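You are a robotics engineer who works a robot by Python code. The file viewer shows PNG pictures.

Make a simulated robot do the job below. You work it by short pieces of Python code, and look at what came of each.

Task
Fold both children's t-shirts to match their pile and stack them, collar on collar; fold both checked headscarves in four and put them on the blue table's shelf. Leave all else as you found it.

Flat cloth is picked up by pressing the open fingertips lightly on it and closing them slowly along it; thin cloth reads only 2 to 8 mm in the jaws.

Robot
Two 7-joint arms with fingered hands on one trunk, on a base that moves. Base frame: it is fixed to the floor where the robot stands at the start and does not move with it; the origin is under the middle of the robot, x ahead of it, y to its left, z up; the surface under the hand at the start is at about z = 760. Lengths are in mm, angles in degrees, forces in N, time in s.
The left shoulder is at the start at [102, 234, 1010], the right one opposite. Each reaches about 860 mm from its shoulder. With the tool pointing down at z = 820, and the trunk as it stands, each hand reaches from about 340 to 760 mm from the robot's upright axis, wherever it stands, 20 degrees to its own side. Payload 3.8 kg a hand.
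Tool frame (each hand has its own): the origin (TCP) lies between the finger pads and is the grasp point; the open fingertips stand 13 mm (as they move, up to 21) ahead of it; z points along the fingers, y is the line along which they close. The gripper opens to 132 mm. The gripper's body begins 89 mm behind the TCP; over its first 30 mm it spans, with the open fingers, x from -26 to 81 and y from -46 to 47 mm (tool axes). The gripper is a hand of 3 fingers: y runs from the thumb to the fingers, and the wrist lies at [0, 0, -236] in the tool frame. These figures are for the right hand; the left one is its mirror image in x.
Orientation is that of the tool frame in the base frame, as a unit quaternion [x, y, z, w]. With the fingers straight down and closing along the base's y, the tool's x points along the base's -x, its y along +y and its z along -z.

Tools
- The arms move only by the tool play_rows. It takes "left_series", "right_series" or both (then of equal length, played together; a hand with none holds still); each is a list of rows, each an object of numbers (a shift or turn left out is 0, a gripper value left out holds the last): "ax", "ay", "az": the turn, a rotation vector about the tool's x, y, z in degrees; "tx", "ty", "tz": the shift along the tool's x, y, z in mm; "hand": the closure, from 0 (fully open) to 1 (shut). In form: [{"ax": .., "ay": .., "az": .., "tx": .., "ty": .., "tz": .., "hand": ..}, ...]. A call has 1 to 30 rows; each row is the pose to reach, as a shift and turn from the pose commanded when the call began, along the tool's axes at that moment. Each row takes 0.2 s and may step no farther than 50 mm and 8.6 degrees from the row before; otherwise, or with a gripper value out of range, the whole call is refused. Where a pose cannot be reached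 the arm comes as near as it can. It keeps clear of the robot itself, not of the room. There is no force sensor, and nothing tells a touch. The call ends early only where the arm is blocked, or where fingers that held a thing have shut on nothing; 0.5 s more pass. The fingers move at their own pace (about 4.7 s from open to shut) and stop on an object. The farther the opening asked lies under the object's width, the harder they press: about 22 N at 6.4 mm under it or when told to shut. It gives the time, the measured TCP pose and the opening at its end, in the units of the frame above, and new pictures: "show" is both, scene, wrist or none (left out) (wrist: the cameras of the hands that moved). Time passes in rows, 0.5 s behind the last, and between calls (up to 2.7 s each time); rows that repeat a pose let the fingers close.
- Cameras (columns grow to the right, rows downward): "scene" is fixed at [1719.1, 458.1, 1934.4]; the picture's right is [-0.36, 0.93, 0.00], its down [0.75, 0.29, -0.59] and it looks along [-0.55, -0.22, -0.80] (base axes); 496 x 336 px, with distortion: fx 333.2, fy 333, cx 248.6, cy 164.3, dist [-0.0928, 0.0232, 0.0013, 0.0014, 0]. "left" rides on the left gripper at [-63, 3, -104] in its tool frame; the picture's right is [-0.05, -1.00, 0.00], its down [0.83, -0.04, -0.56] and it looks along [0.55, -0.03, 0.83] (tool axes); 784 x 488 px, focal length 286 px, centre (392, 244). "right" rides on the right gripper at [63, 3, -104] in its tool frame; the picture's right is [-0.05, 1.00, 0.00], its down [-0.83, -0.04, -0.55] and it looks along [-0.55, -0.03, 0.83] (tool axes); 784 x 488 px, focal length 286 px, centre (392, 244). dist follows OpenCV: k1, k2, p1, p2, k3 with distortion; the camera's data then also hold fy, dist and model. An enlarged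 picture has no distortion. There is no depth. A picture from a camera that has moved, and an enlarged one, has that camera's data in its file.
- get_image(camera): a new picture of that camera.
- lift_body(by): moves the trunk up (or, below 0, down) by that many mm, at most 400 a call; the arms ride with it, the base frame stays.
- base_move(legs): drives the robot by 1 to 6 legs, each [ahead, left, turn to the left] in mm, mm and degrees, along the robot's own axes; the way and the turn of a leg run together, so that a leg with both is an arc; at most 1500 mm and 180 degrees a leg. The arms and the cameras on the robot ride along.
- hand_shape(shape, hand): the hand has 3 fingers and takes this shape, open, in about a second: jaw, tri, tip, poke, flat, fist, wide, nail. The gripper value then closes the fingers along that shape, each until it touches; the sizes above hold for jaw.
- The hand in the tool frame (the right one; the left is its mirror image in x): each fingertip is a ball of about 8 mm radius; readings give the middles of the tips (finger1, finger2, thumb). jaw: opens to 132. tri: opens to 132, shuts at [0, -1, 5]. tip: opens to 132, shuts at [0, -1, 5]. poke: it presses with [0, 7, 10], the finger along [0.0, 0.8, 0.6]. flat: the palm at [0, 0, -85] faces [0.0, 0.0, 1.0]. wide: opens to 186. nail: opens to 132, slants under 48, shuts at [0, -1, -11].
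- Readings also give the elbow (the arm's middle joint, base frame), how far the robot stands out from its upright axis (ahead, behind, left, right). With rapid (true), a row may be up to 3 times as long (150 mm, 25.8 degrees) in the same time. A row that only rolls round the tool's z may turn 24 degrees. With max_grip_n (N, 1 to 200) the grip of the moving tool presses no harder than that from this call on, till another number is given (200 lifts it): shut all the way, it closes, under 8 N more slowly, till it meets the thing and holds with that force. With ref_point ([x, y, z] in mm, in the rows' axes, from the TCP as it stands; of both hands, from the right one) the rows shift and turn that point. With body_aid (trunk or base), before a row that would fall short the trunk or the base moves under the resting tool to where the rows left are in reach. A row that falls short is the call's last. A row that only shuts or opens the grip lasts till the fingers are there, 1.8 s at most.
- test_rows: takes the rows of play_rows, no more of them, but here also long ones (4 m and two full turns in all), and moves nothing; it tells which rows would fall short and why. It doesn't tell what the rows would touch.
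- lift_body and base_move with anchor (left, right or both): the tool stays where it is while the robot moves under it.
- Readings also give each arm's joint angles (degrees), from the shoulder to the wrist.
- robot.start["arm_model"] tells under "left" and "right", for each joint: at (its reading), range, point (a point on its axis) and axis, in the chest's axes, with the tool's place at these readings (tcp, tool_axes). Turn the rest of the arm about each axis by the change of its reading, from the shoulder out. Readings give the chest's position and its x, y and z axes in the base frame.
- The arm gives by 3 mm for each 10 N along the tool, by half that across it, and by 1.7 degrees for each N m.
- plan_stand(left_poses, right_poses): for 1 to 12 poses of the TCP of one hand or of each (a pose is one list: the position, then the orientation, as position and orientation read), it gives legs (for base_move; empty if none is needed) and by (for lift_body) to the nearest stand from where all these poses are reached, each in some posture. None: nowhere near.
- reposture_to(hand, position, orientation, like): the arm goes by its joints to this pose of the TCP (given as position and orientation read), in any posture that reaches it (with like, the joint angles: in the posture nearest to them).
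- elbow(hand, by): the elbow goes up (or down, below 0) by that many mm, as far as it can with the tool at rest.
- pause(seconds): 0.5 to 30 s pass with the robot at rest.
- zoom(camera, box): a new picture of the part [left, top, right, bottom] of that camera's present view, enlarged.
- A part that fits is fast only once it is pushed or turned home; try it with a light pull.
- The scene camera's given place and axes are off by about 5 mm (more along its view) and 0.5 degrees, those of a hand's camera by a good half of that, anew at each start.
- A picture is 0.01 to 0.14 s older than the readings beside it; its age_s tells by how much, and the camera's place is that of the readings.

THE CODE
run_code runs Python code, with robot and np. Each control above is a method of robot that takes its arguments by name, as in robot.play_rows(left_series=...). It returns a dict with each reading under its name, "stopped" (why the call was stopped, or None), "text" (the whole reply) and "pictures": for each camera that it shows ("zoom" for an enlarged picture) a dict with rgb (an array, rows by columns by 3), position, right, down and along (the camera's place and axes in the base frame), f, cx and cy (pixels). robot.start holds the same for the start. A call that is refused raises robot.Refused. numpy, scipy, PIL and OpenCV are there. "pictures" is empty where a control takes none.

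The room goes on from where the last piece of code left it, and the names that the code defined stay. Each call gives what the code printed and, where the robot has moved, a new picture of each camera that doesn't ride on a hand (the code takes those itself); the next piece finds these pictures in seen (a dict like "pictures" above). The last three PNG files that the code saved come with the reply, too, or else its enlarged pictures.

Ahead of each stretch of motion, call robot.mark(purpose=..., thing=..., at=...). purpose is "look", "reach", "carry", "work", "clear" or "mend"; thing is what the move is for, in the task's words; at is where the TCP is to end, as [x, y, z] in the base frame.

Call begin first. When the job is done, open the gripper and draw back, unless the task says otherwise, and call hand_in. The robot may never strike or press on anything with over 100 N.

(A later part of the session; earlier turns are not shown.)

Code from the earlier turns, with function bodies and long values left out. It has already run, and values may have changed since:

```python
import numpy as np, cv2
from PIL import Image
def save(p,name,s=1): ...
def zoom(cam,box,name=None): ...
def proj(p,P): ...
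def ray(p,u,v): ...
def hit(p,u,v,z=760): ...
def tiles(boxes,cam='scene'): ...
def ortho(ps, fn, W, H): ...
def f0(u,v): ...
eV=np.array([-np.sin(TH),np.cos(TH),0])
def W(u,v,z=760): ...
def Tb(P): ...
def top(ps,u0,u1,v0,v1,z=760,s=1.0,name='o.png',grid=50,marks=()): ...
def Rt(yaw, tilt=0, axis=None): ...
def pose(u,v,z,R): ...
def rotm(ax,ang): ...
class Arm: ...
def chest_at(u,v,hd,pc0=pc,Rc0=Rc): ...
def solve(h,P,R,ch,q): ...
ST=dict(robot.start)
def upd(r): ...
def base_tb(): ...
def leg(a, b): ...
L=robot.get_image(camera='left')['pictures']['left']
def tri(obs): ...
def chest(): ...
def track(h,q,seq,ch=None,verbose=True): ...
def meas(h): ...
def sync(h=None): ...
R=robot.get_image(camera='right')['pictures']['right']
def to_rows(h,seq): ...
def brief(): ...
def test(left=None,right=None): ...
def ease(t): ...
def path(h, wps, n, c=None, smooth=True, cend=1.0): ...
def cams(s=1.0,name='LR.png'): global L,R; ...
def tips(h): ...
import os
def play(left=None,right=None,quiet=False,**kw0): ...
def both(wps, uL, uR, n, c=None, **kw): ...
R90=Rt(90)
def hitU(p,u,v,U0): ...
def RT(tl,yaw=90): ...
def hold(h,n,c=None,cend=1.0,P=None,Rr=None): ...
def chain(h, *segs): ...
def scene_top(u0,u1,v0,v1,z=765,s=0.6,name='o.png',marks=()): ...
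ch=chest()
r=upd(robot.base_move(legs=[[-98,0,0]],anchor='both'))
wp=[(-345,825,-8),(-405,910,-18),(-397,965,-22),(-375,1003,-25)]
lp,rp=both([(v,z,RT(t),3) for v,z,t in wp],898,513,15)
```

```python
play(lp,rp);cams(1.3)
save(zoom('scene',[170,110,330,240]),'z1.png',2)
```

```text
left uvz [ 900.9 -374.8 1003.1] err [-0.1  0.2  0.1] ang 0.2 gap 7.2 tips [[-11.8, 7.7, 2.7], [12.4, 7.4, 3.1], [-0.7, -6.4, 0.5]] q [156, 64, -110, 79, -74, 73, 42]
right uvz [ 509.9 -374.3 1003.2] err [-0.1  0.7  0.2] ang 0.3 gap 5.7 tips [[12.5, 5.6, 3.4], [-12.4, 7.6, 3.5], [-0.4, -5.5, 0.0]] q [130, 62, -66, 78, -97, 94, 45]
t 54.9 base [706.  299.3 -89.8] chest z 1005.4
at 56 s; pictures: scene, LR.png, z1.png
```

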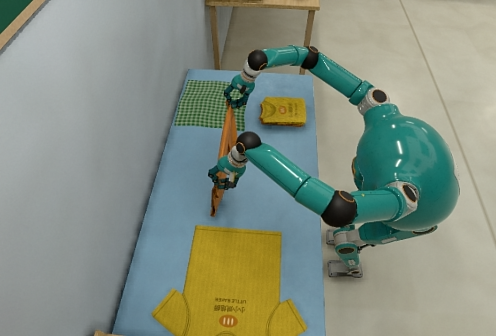

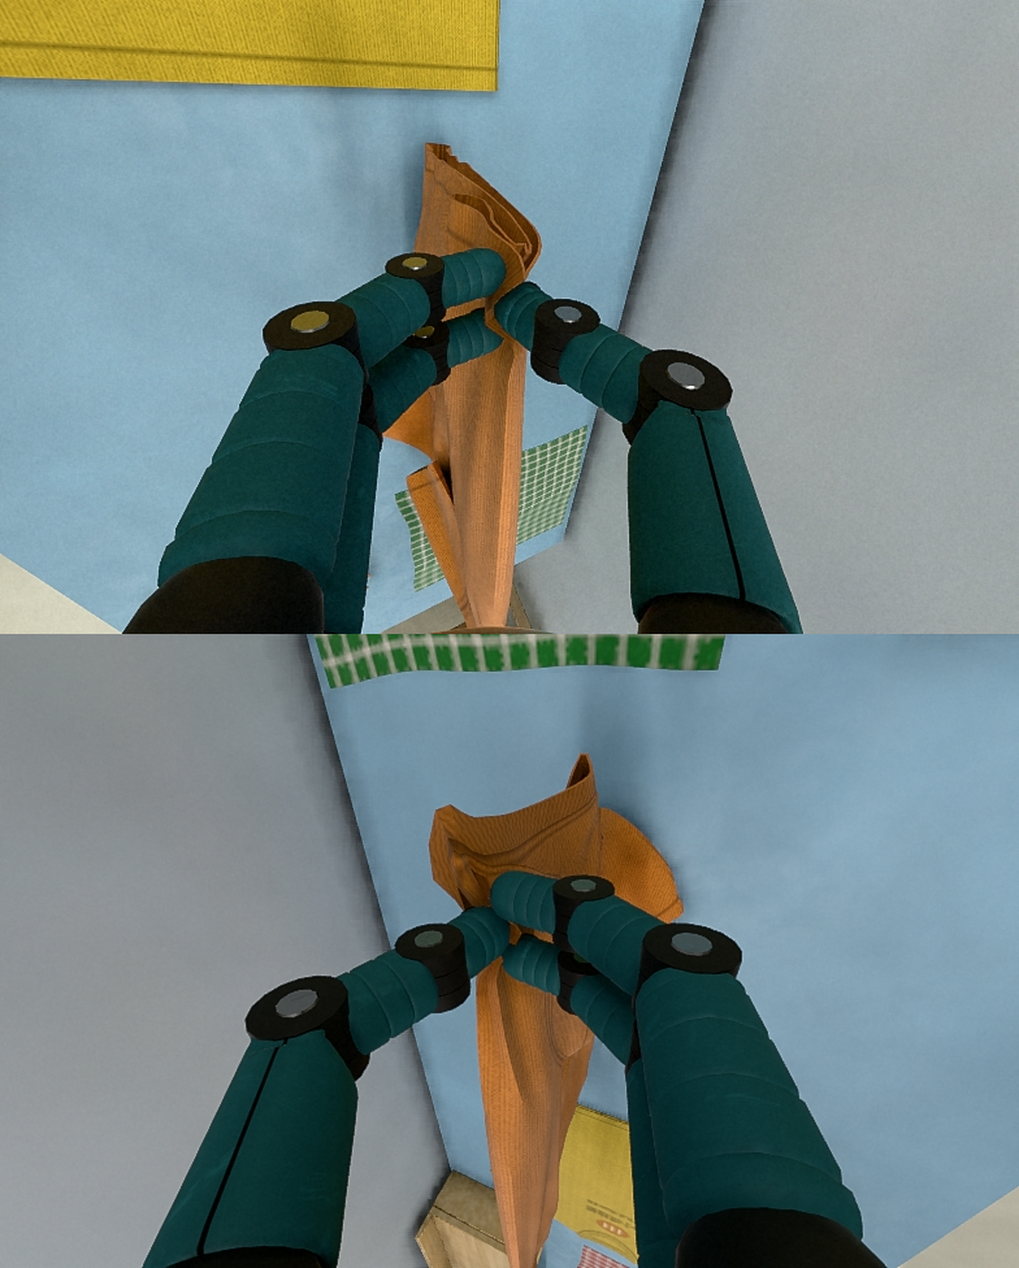

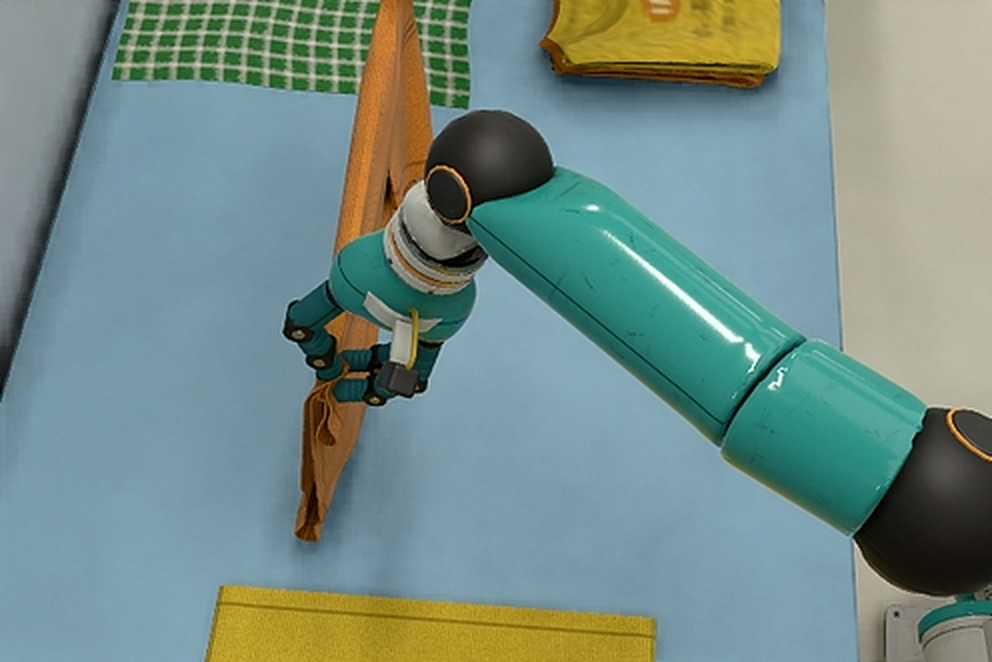

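```python
save(zoom('left',[280,90,460,250]),'z2.png',1.2)
wp=[(-415,985,-26),(-448,955,-28),(-468,925,-30)]
lp,rp=both([(v,z,RT(t),2) for v,z,t in wp],898,513,10)
test(lp,rp);play(lp,rp);cams(1.3)
save(zoom('scene',[170,110,330,240]),'z1.png',2)
```

```text
every row is in reach
left fingertips at the last pose, as now bent (base frame): [[1224.0, 64.0, 919.0], [1201.0, 57.0, 919.0], [1215.0, 51.0, 927.0]]
right fingertips at the last pose, as now bent (base frame): [[828.0, -55.0, 919.0], [851.0, -47.0, 918.0], [842.0, -60.0, 927.0]]
left uvz [ 900.5 -467.9  924.6] err [ 0.5  0.1 -0.4] ang 0.3 gap 7.2 tips [[-11.8, 7.7, 2.7], [12.4, 7.4, 3.1], [-0.7, -6.4, 0.5]] q [143, 54, -109, 62, -78, 60, 37]
right uvz [ 511.2 -468.3  924.7] err [ 0.2 -0.3 -0.3] ang 0.3 gap 5.7 tips [[12.5, 5.6, 3.4], [-12.4, 7.6, 3.5], [-0.4, -5.5, 0.0]] q [124, 53, -71, 61, -103, 78, 37]
t 58.6 base [705.9 299.2 -89.8] chest z 1005.4
at 59 s; pictures: scene, z2.png, LR.png, z1.png
```

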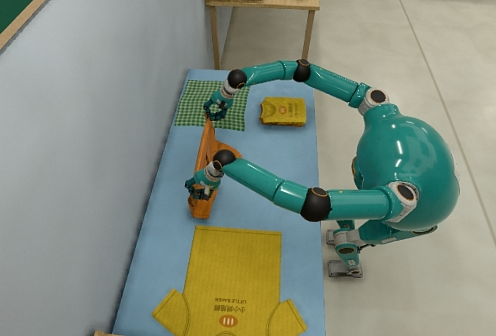

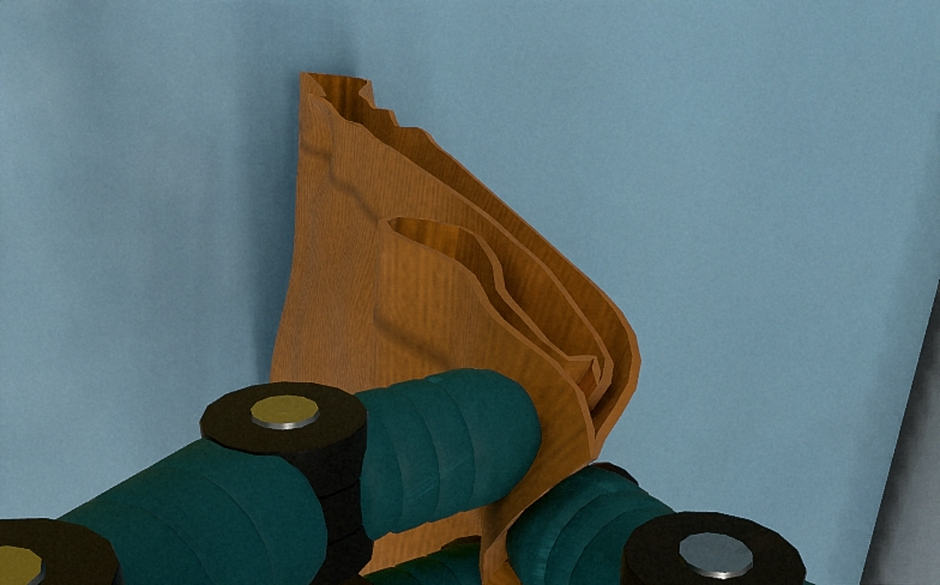

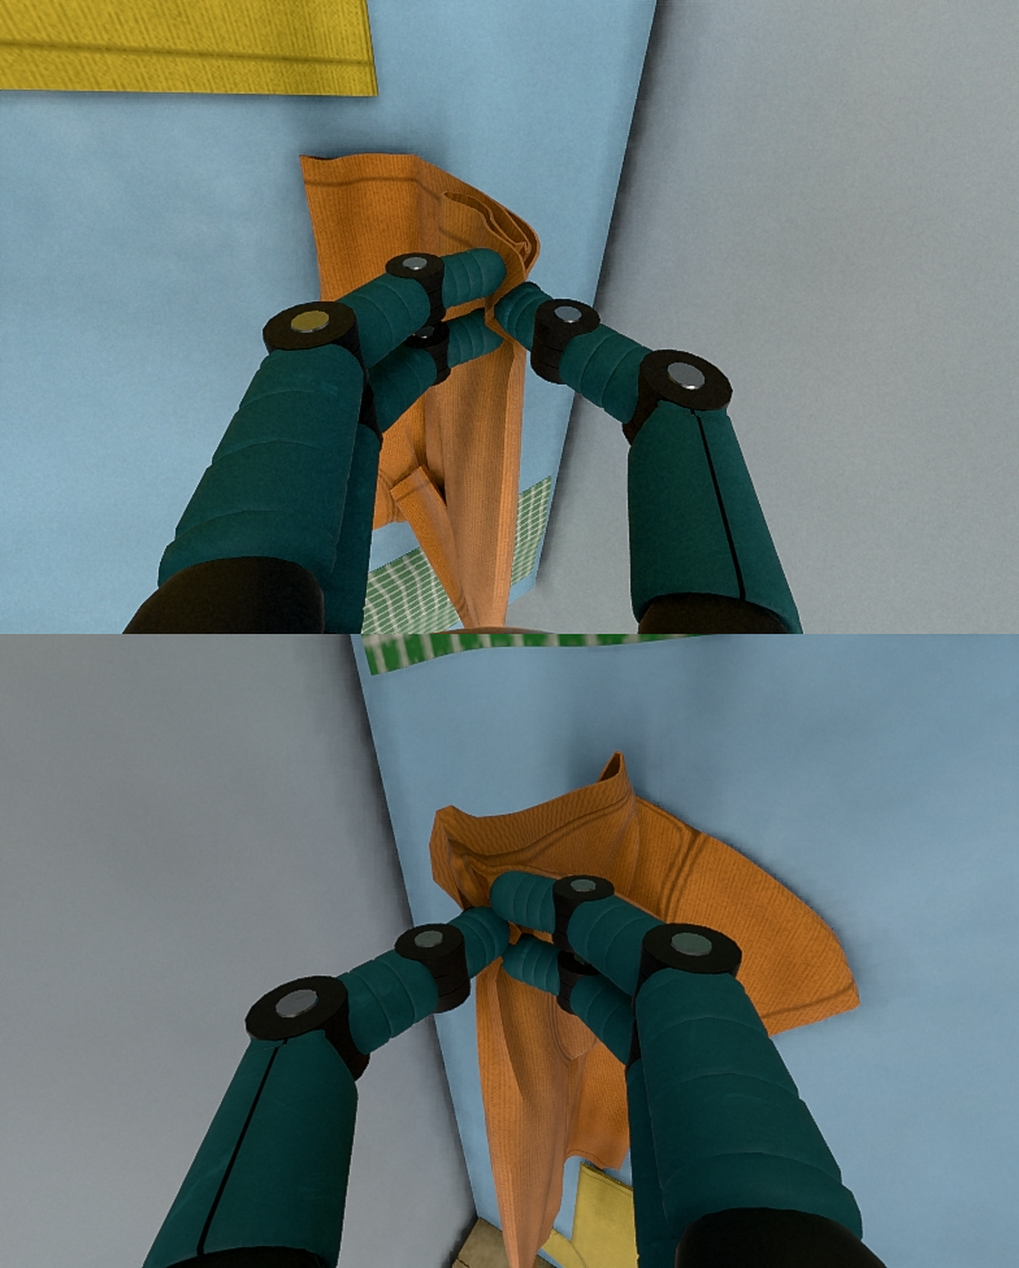

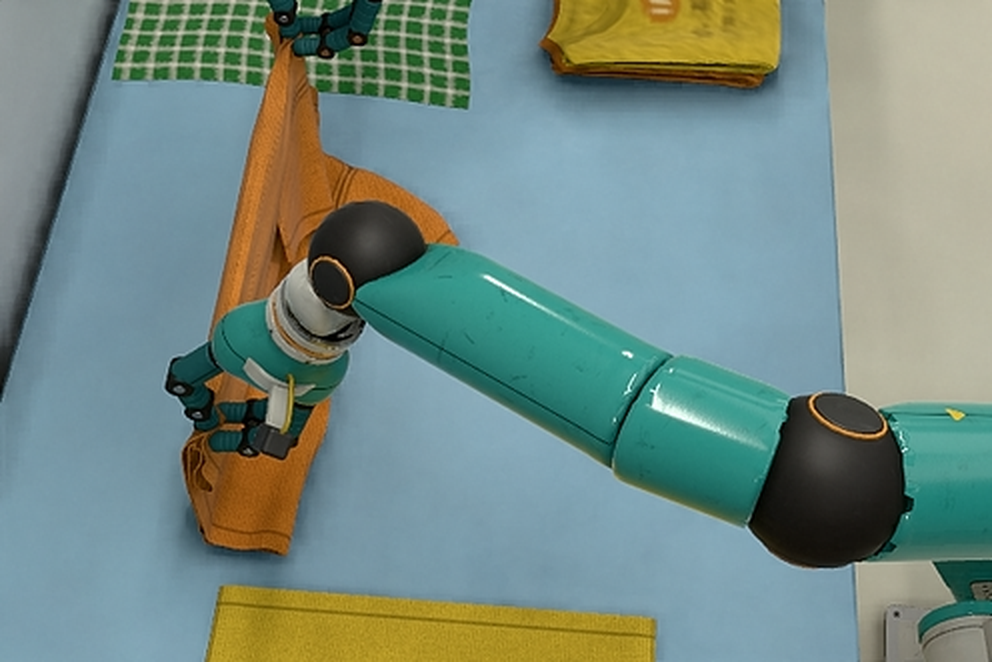

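```python
print('hem corner',Tb(hit(L,300/1.3,155/1.3,763)).round())
print('sleeve tip',Tb(hit(R,860/1.3,(1002-634)/1.3,763)).round())
print('shoulder seam',Tb(hit(R,703/1.3,(832-634)/1.3,764)).round())
zs=zoom('scene',[170,110,330,240])
print('scene hem corner',Tb(hit(zs,288/2,554/2,763)).round(),'seam',Tb(hit(zs,328/2,430/2,764)).round())
save(zoom('left',[270,280,420,480]),'z2.png',1.2)
```

```text
hem corner [ 917. -426.  763.]
sleeve tip [ 609. -321.  763.]
shoulder seam [ 517. -428.  764.]
scene hem corner [ 917. -432.  763.] seam [ 804. -416.  764.]
at 59 s; pictures: z2.png
```

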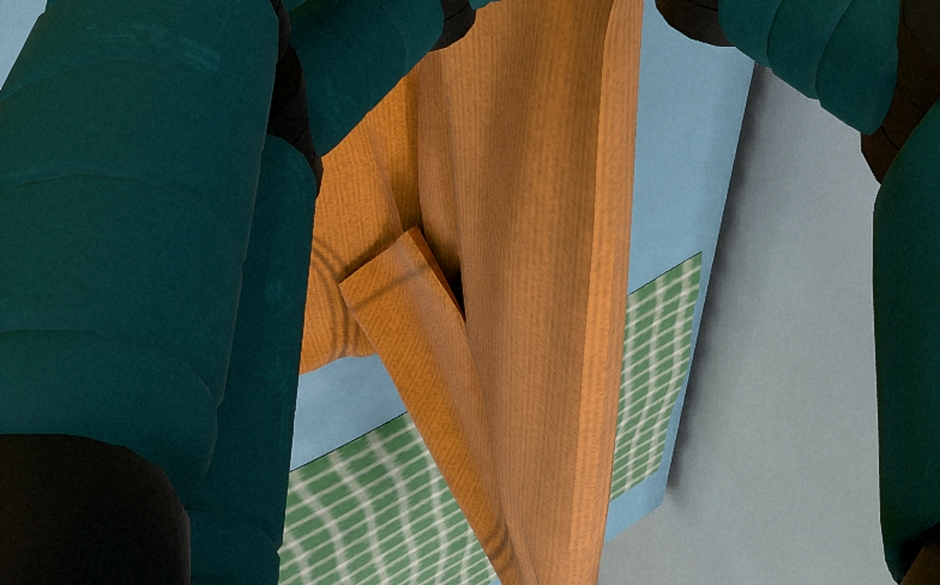

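```python
wp=[(-438,915,-34),(-398,868,-44)]
lp=path('left',[(W(900,v-3,z),RT(t)) for v,z,t in wp],8)
rp=path('right',[(W(511,v+3,z),RT(t)) for v,z,t in wp],8)
test(lp,rp);play(lp,rp);cams(1.3)
save(zoom('scene',[170,110,330,240]),'z1.png',2)
```

```text
every row is in reach
left fingertips at the last pose, as now bent (base frame): [[1205.0, 127.0, 861.0], [1182.0, 120.0, 861.0], [1196.0, 116.0, 872.0]]
right fingertips at the last pose, as now bent (base frame): [[808.0, 13.0, 862.0], [831.0, 22.0, 860.0], [821.0, 10.0, 871.0]]
left uvz [ 899.9 -401.5  868.1] err [-0.1 -0.5  0.1] ang 0.1 gap 6.8 tips [[-11.8, 7.7, 2.7], [11.2, 5.9, 3.0], [-0.7, -6.4, 0.5]] q [146, 67, -119, 101, -115, 47, 80]
right uvz [ 511.6 -395.1  867.6] err [ 0.6 -0.1 -0.4] ang 0.3 gap 5.3 tips [[12.5, 5.6, 3.4], [-11.7, 7.0, 4.5], [-0.4, -5.5, 0.0]] q [113, 69, -72, 103, -124, 69, 67]
t 60.9 base [705.9 299.2 -89.8] chest z 1005.5
at 62 s; pictures: scene, LR.png, z1.png
```

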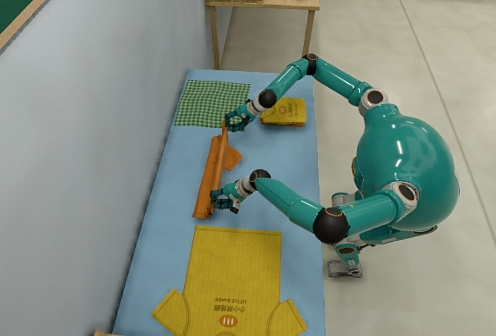

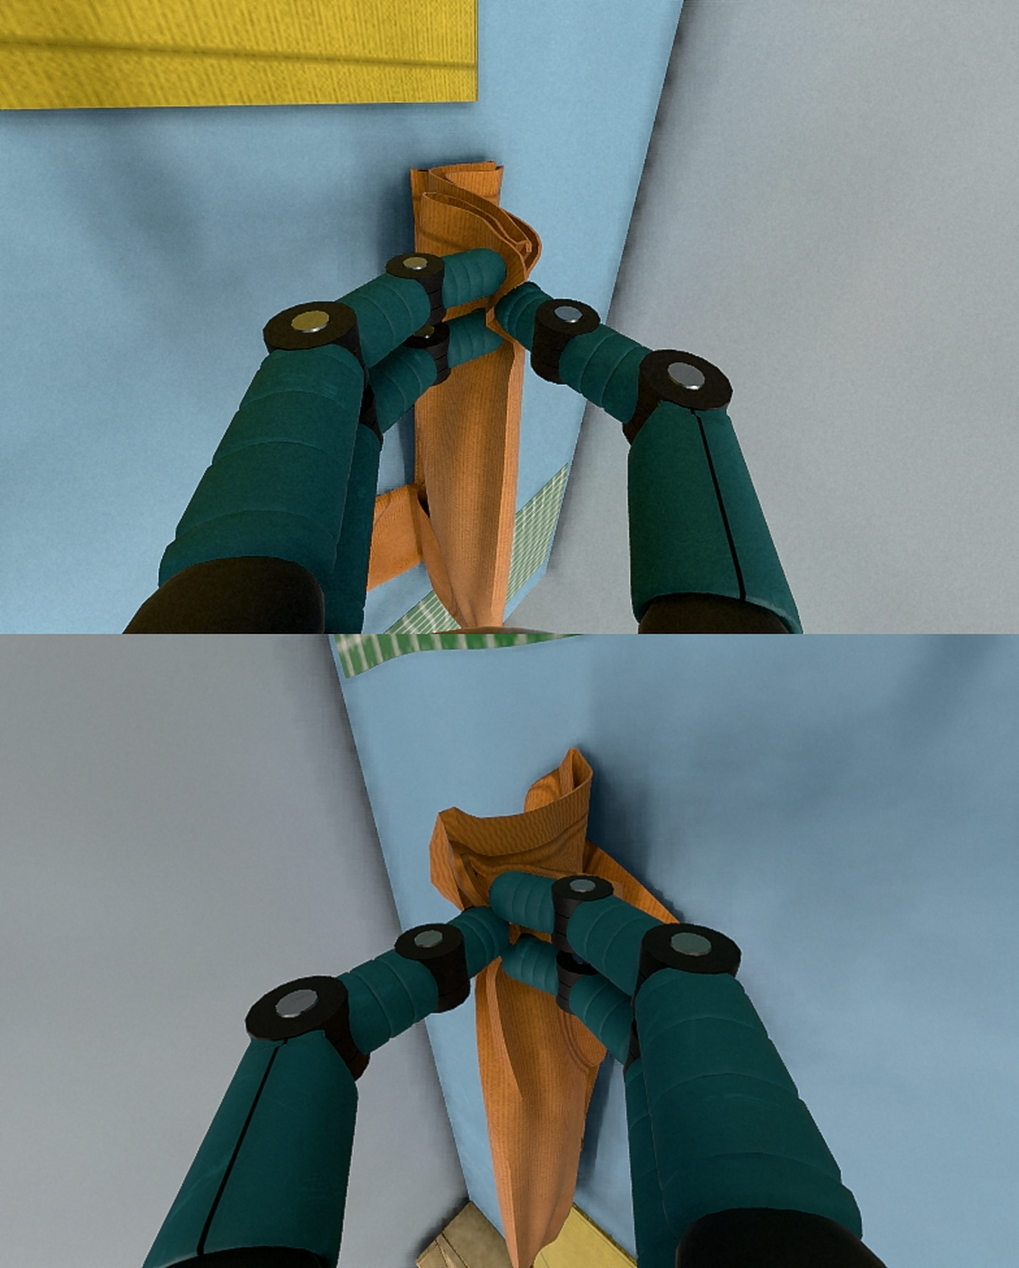

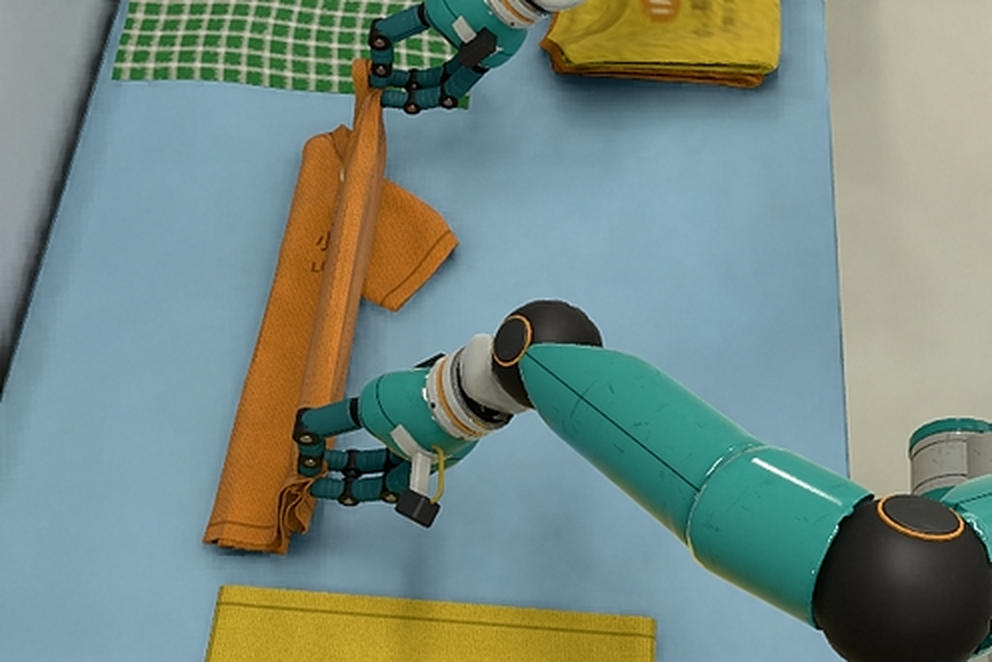

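```python
zs=zoom('scene',[170,110,330,240])
for px in[(205,540),(250,350),(303,150)]: print(Tb(hit(zs,px[0]/2,px[1]/2,770)).round())
lp=path('left',[(W(900,-366,828),RT(-48)),(W(900,-342,799),RT(-48))],8)
rp=path('right',[(W(511,-356,828),RT(-48)),(W(511,-326,803),RT(-48))],8)
test(lp,rp);play(lp,rp);cams(1.3)
save(zoom('scene',[170,110,330,240]),'z1.png',2)
```

```text
[ 914. -496.  770.]
[ 736. -491.  770.]
[ 514. -479.  770.]
every row is in reach
left fingertips at the last pose, as now bent (base frame): [[1188.0, 183.0, 792.0], [1165.0, 175.0, 793.0], [1179.0, 172.0, 803.0]]
right fingertips at the last pose, as now bent (base frame): [[788.0, 78.0, 797.0], [811.0, 86.0, 795.0], [802.0, 76.0, 807.0]]
left uvz [ 900.  -342.   798.8] err [-0.  -0.  -0.2] ang 0.1 gap 6.8 tips [[-11.8, 7.7, 2.7], [11.2, 5.9, 3.0], [-0.7, -6.4, 0.5]] q [137, 71, -119, 118, -142, 54, 103]
right uvz [ 511.1 -325.4  803.1] err [0.1 0.6 0.1] ang 0.1 gap 5.3 tips [[12.2, 4.5, 3.3], [-11.7, 7.0, 4.5], [-0.3, -6.5, 1.2]] q [103, 74, -75, 122, -142, 71, 85]
t 63.5 base [706.  299.3 -89.8] chest z 1005.4
at 64 s; pictures: scene, LR.png, z1.png
```

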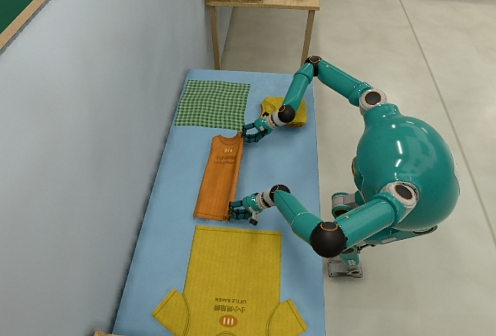

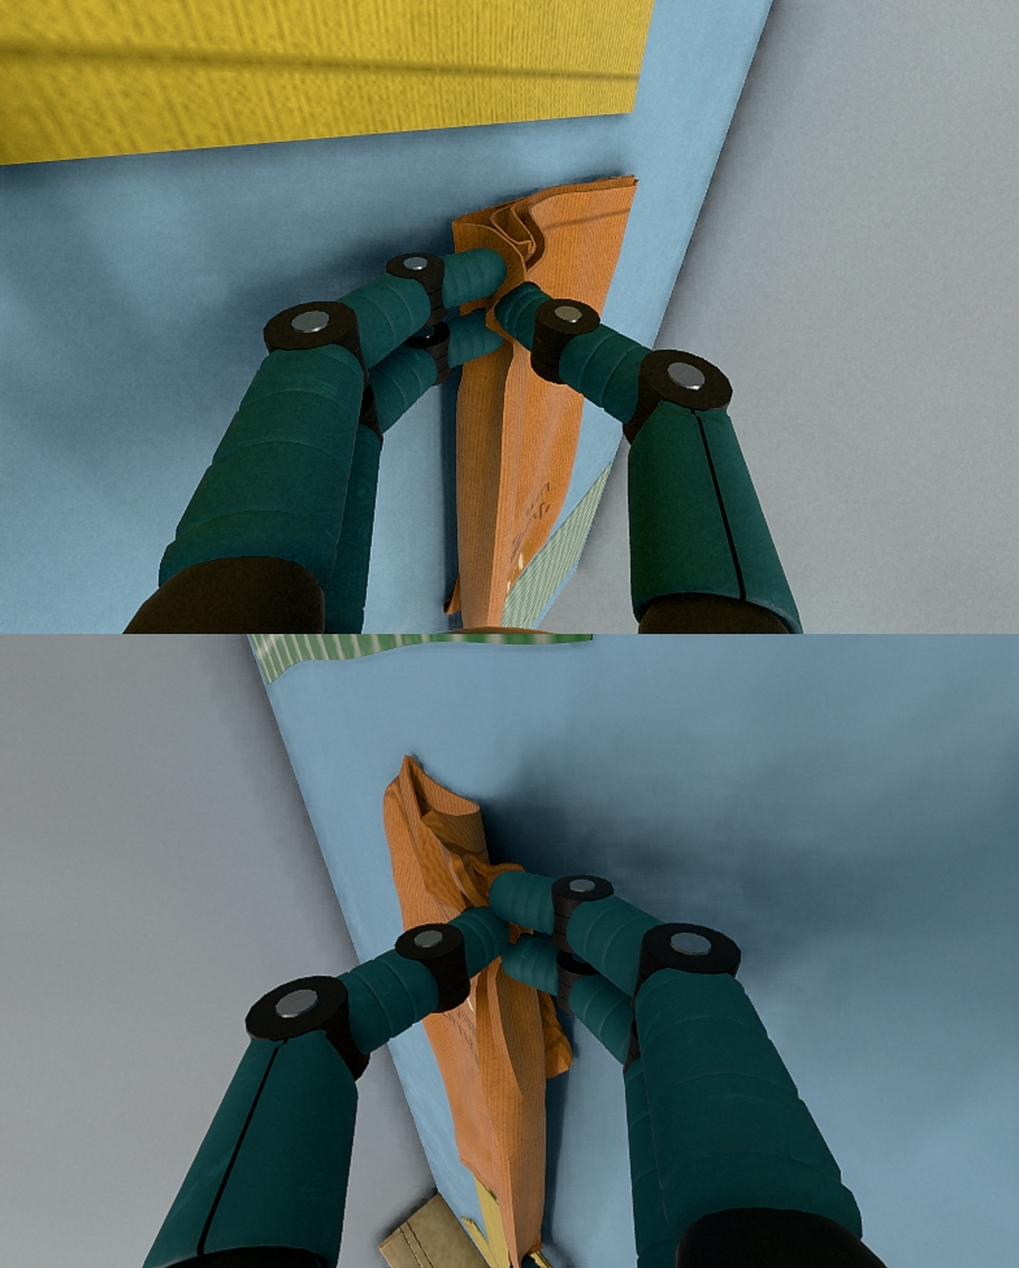

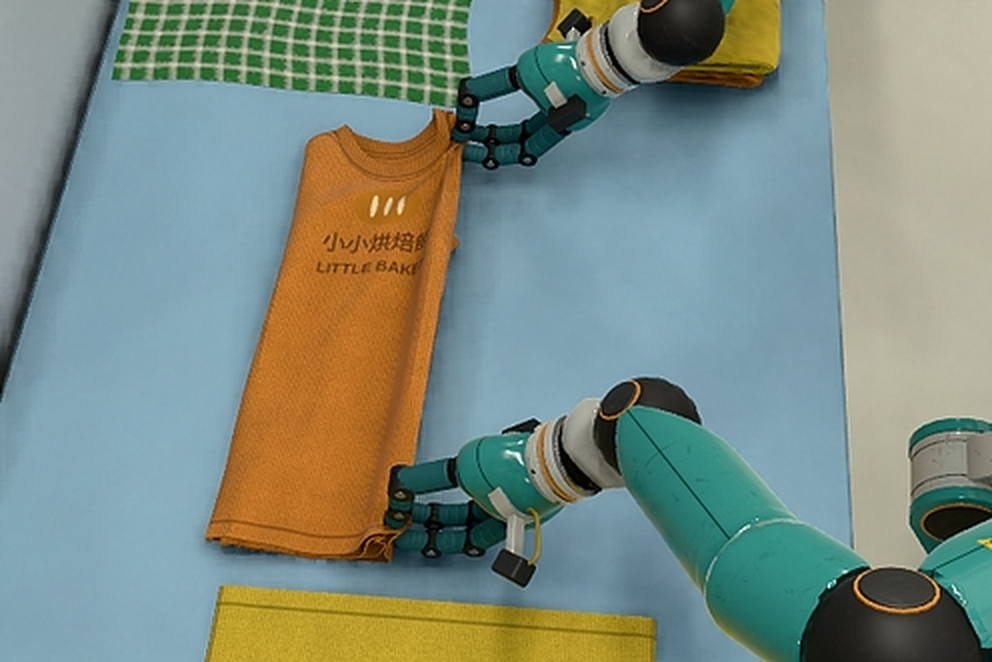

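```python
robot.mark(purpose='clear',thing="orange children's t-shirt",at=W(850,-290,880).tolist())
lp=chain('left',([(W(900,-330,804),RT(-45))],8,0.72),([(W(897,-295,825),RT(-38)),(W(860,-310,890),Rt(55,-12,(1,0))),(W(830,-350,900),Rt(20))],14,0.55))
rp=chain('right',([(W(511,-315,807),RT(-45))],8,0.72),([(W(513,-282,828),RT(-38)),(W(550,-270,890),Rt(55,-12,(1,0))),(W(590,-260,900),Rt(20))],14,0.55))
test(lp,rp);play(lp,rp);cams(1.3)
scene_top(400,1000,-560,-200,z=775,s=0.5);
```

```text
every row is in reach
left fingertips at the last pose, as now bent (base frame): [[1125.0, 144.0, 897.0], [1110.0, 162.0, 897.0], [1108.0, 146.0, 899.0]]
right fingertips at the last pose, as now bent (base frame): [[854.0, 179.0, 897.0], [870.0, 161.0, 896.0], [852.0, 163.0, 899.0]]
left uvz [ 829.7 -350.2  899.9] err [-0.3 -0.2 -0.1] ang 0.1 gap 59.3 tips [[-12.2, 38.6, 4.4], [12.3, 38.0, 5.9], [-0.3, -39.2, 3.8]] q [141, 46, -102, 57, -62, 88, -32]
right uvz [ 590.5 -259.4  900.1] err [0.5 0.6 0.1] ang 0.3 gap 59.3 tips [[11.3, 38.6, 5.5], [-11.9, 36.7, 5.2], [0.1, -38.8, 3.6]] q [125, 55, -68, 87, -81, 102, 132]
t 68.4 base [706.  299.3 -89.8] chest z 1005.7
at 68 s; pictures: scene, LR.png, o.png
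```

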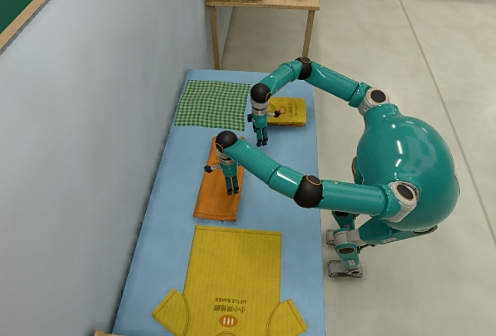

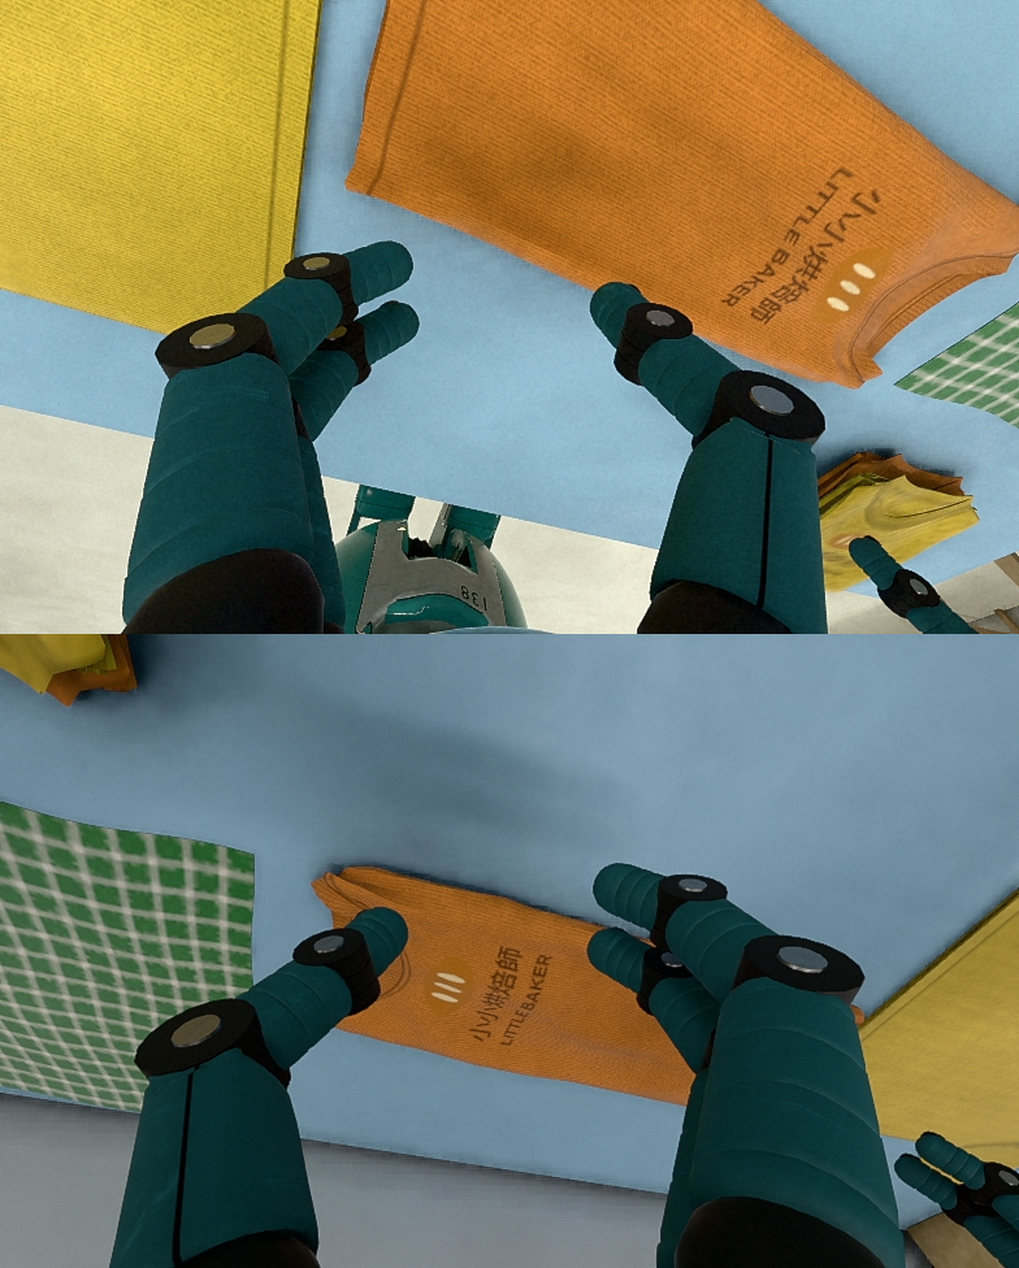

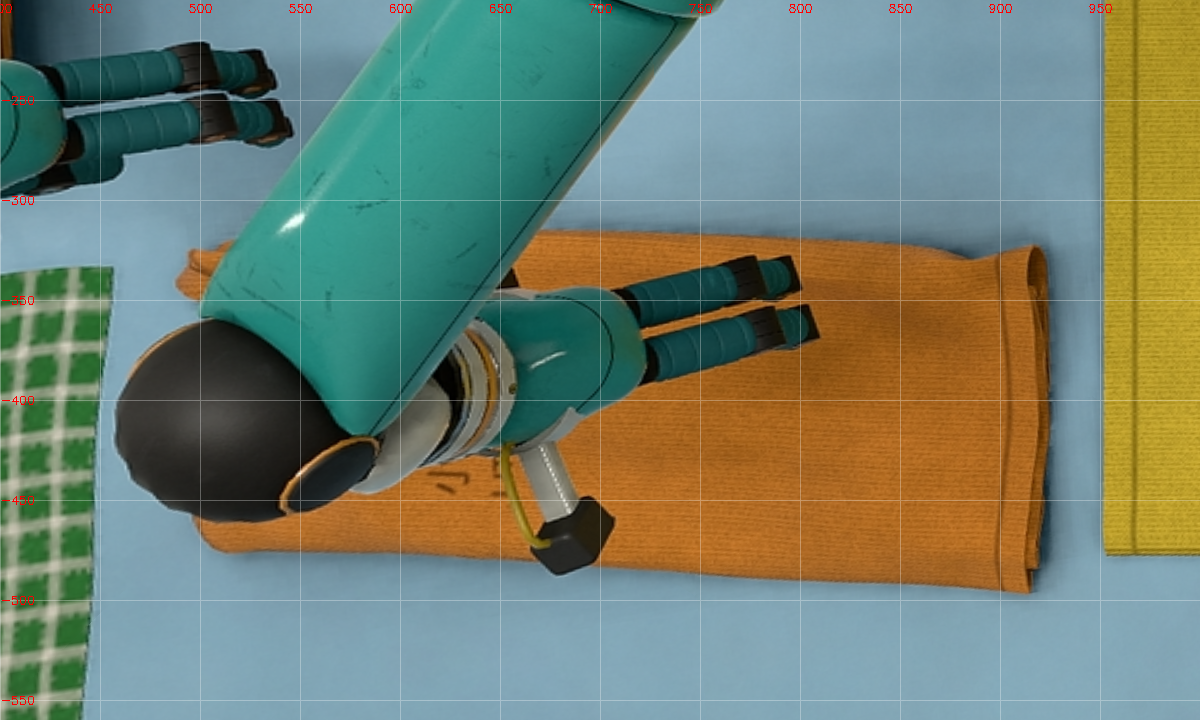

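```python
a=top([L],430,960,-540,-260,z=777,s=0.5,name='a.png')
b=top([R],430,960,-540,-260,z=777,s=0.5,name='b.png')
save(np.vstack([np.array(Image.open('a.png')),np.array(Image.open('b.png'))]),'o.png');os.remove('a.png');os.remove('b.png')
zp=zoom('left',[610,330,770,470]);save(zp,'z1.png',1.2)
zq=zoom('scene',[250,85,315,135]);save(zq,'z2.png',2)
def emu(seq,b):
    # poses as they would stand to the robot if its base were at b
    b0=base_tb();Rz=rotm([0,0,1],np.radians(b0[2]-b[2]))
    return [(W(b0[0],b0[1],0)+Rz@(P-W(b[0],b[1],0)),Rz@Rr,c) for P,Rr,c in seq]
for b in[(706,200,-90),(750,190,-90),(760,200,-100)]:
    print(b)
    l=emu([(W(698,-462,850),Rt(0),None),(W(698,-462,778),Rt(0),None)],b);r_=emu([(W(698,-338,850),Rt(0),None),(W(698,-338,778),Rt(0),None)],b)
    test(l,r_)
```

```text
(706, 200, -90)
every row is in reach
left fingertips at the last pose, as now bent (base frame): [[1032.0, 99.0, 773.0], [1024.0, 122.0, 773.0], [955.0, 88.0, 774.0]]
right fingertips at the last pose, as now bent (base frame): [[989.0, 241.0, 773.0], [995.0, 218.0, 773.0], [919.0, 207.0, 774.0]]
(750, 190, -90)
left hand would fall short: row 1, 2 (row 1: the arm would meet the other arm; short by 7.0 mm and 1.0 degrees; another posture of the arm reaches the last pose; with body_aid the robot looks for a place from which the rows are in reach)
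left fingertips at the last pose, as now bent (base frame): [[987.0, 96.0, 773.0], [979.0, 119.0, 773.0], [910.0, 85.0, 774.0]]
right fingertips at the last pose, as now bent (base frame): [[944.0, 238.0, 773.0], [950.0, 215.0, 773.0], [874.0, 204.0, 774.0]]
(760, 200, -100)
every row is in reach
left fingertips at the last pose, as now bent (base frame): [[1091.0, 123.0, 773.0], [1079.0, 144.0, 773.0], [1017.0, 99.0, 774.0]]
right fingertips at the last pose, as now bent (base frame): [[1024.0, 256.0, 773.0], [1034.0, 234.0, 773.0], [961.0, 210.0, 774.0]]
at 68 s; pictures: scene, o.png, z1.png, z2.png
```

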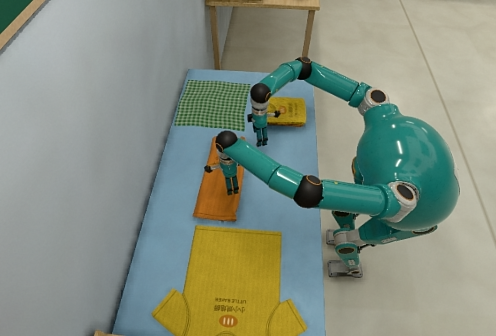

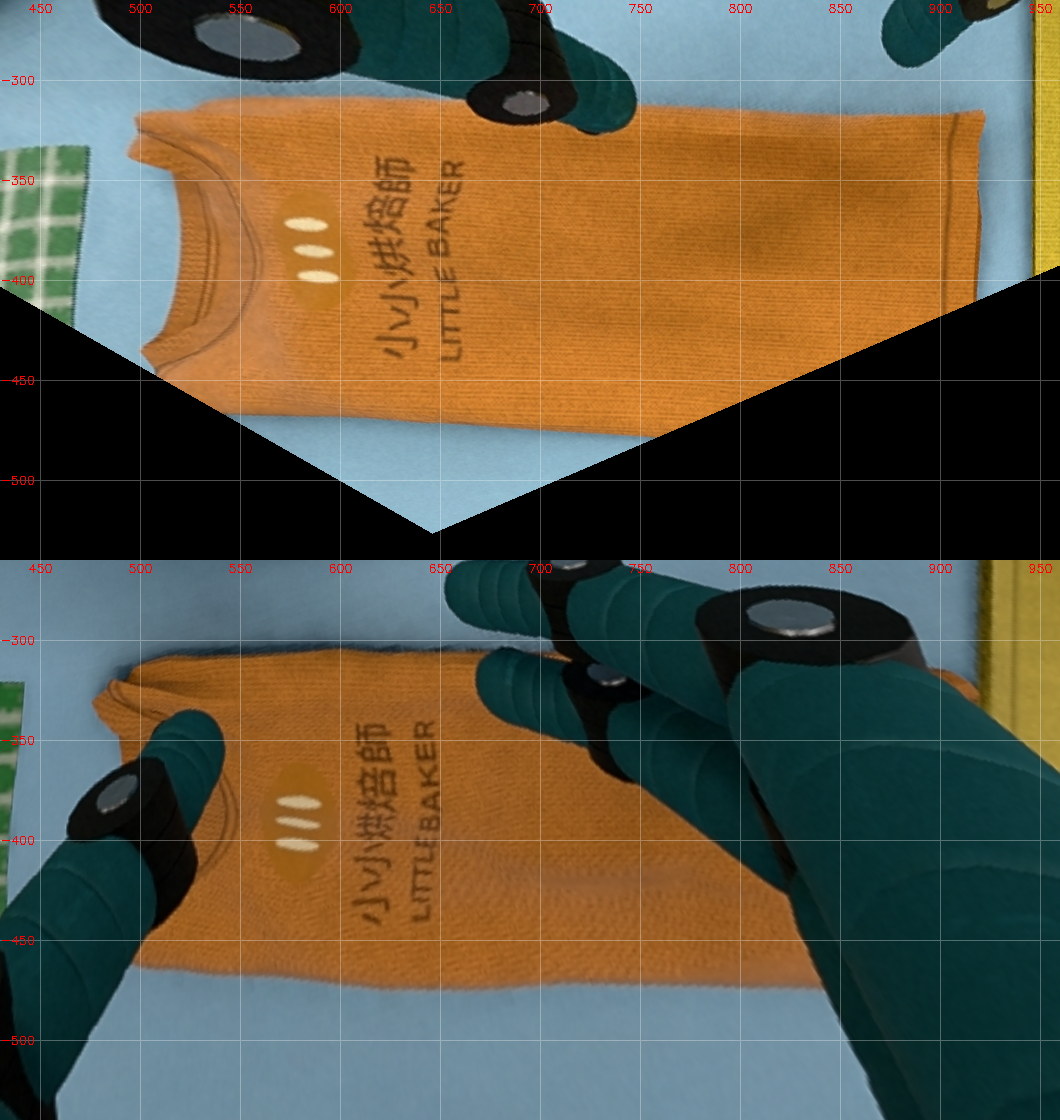

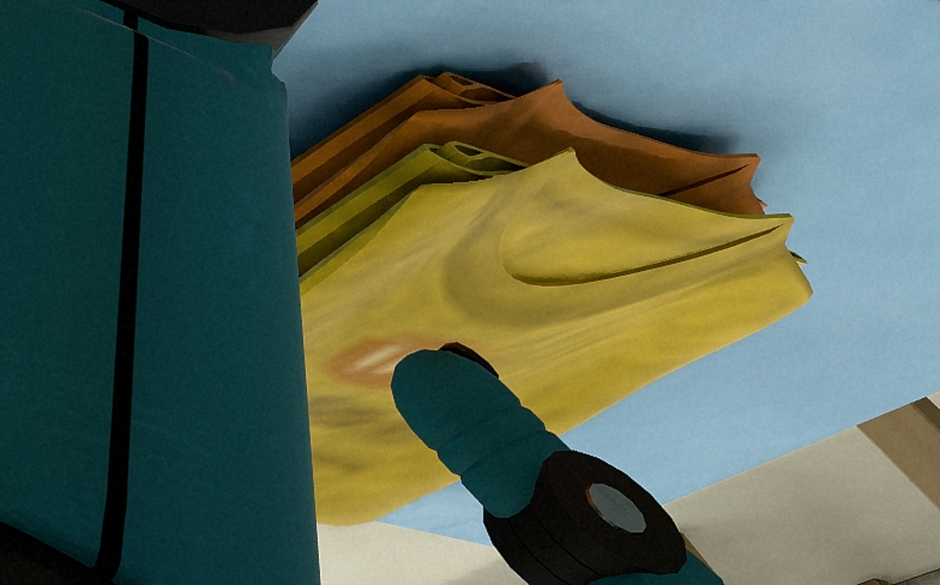

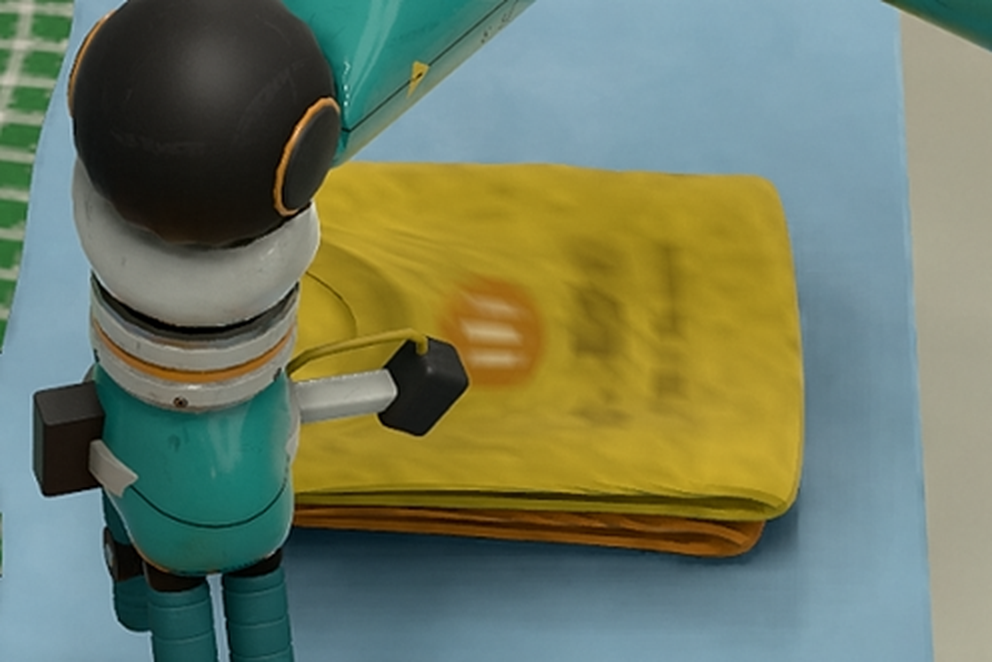

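```python
sc=robot.start['pictures']['scene']
def tri_pt(Ptb,p,u,v):
    d1=W(*Ptb)-sc['position'];d1/=np.linalg.norm(d1);d2=ray(p,u,v);d2/=np.linalg.norm(d2)
    t=np.linalg.lstsq(np.stack([d1,-d2],1),p['position']-sc['position'],rcond=None)[0]
    return Tb(sc['position']+t[0]*d1).round(),Tb(p['position']+t[1]*d2).round()
print(tri_pt((383,-264,800),zp,572/1.2,148/1.2));print(tri_pt((284,-267,800),zp,793/1.2,215/1.2));print(tri_pt((394,-272,800),zp,560/1.2,80/1.2))
print(tri_pt((239,-243,800),zp,812/1.2,295/1.2))
robot.mark(purpose='reach',thing="orange children's t-shirt, middle line",at=W(700,-455,780).tolist())
r=upd(robot.base_move(legs=[[95,0,0]]));print(r['stopped'],{k:v for k,v in r.items() if k not in robot.start});sync();brief()
Rm=Rt(-2.5)
lp=chain('left',([(W(740,-458,870),Rt(3)),(W(699,-454,825),Rm)],10,0.53))
rp=chain('right',([(W(670,-335,870),Rt(3)),(W(704,-331,825),Rm)],10,0.53))
test(lp,rp)
```

```text
(array([ 377., -264.,  794.]), array([ 380., -260.,  792.]))
(array([ 276., -267.,  792.]), array([ 278., -262.,  790.]))
(array([ 369., -273.,  774.]), array([ 371., -269.,  771.]))
(array([ 236., -243.,  798.]), array([ 239., -238.,  795.]))
None {}
left uvz [ 830.  -444.4  899.6] err [0. 0. 0.] ang 0.0 gap 59.3 tips [[-12.2, 38.6, 4.4], [12.3, 38.0, 5.9], [-0.3, -39.2, 3.8]] q [141, 46, -102, 57, -62, 88, -32]
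right uvz [ 590.  -354.5  899.5] err [0. 0. 0.] ang 0.0 gap 59.3 tips [[11.3, 38.6, 5.5], [-11.9, 36.7, 5.2], [0.1, -38.8, 3.6]] q [124, 55, -68, 87, -81, 102, 132]
t 69.8 base [703.9 203.1 -89.8] chest z 1005.7
every row is in reach
left fingertips at the last pose, as now bent (base frame): [[1057.0, 10.0, 820.0], [1050.0, 33.0, 820.0], [979.0, 3.0, 821.0]]
right fingertips at the last pose, as now bent (base frame): [[1020.0, 153.0, 820.0], [1025.0, 130.0, 820.0], [948.0, 122.0, 821.0]]
at 70 s; pictures: scene
```

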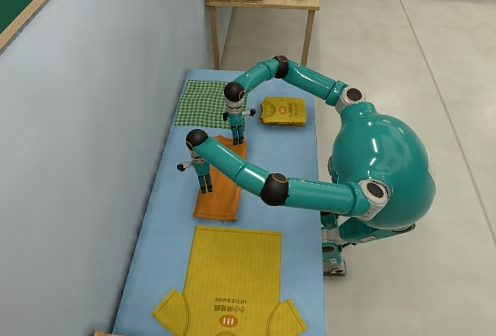

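```python
play(lp,rp);cams(1.3)
a=top([L],560,840,-520,-270,z=777,s=0.5,name='a.png',marks=tips('left')+tips('right'))
b=top([R],560,840,-520,-270,z=777,s=0.5,name='b.png',marks=tips('left')+tips('right'))
save(np.hstack([np.array(Image.open('a.png')),np.array(Image.open('b.png'))]),'o.png');os.remove('a.png');os.remove('b.png')
```

```text
left uvz [ 699.1 -453.6  824.8] err [ 0.1  0.4 -0.2] ang 0.1 gap 60.8 tips [[-12.2, 38.6, 4.4], [12.1, 38.4, 4.0], [-0.3, -39.2, 3.8]] q [128, 22, -79, 36, -84, 93, -51]
right uvz [ 704.  -330.4  825.4] err [0.  0.6 0.4] ang 0.1 gap 60.8 tips [[11.3, 38.6, 5.5], [-12.5, 37.9, 5.4], [0.3, -40.2, 3.6]] q [123, 40, -74, 85, -85, 94, 166]
t 73.0 base [703.8 202.7 -89.8] chest z 1005.6
at 73 s; pictures: scene, LR.png, o.png
```

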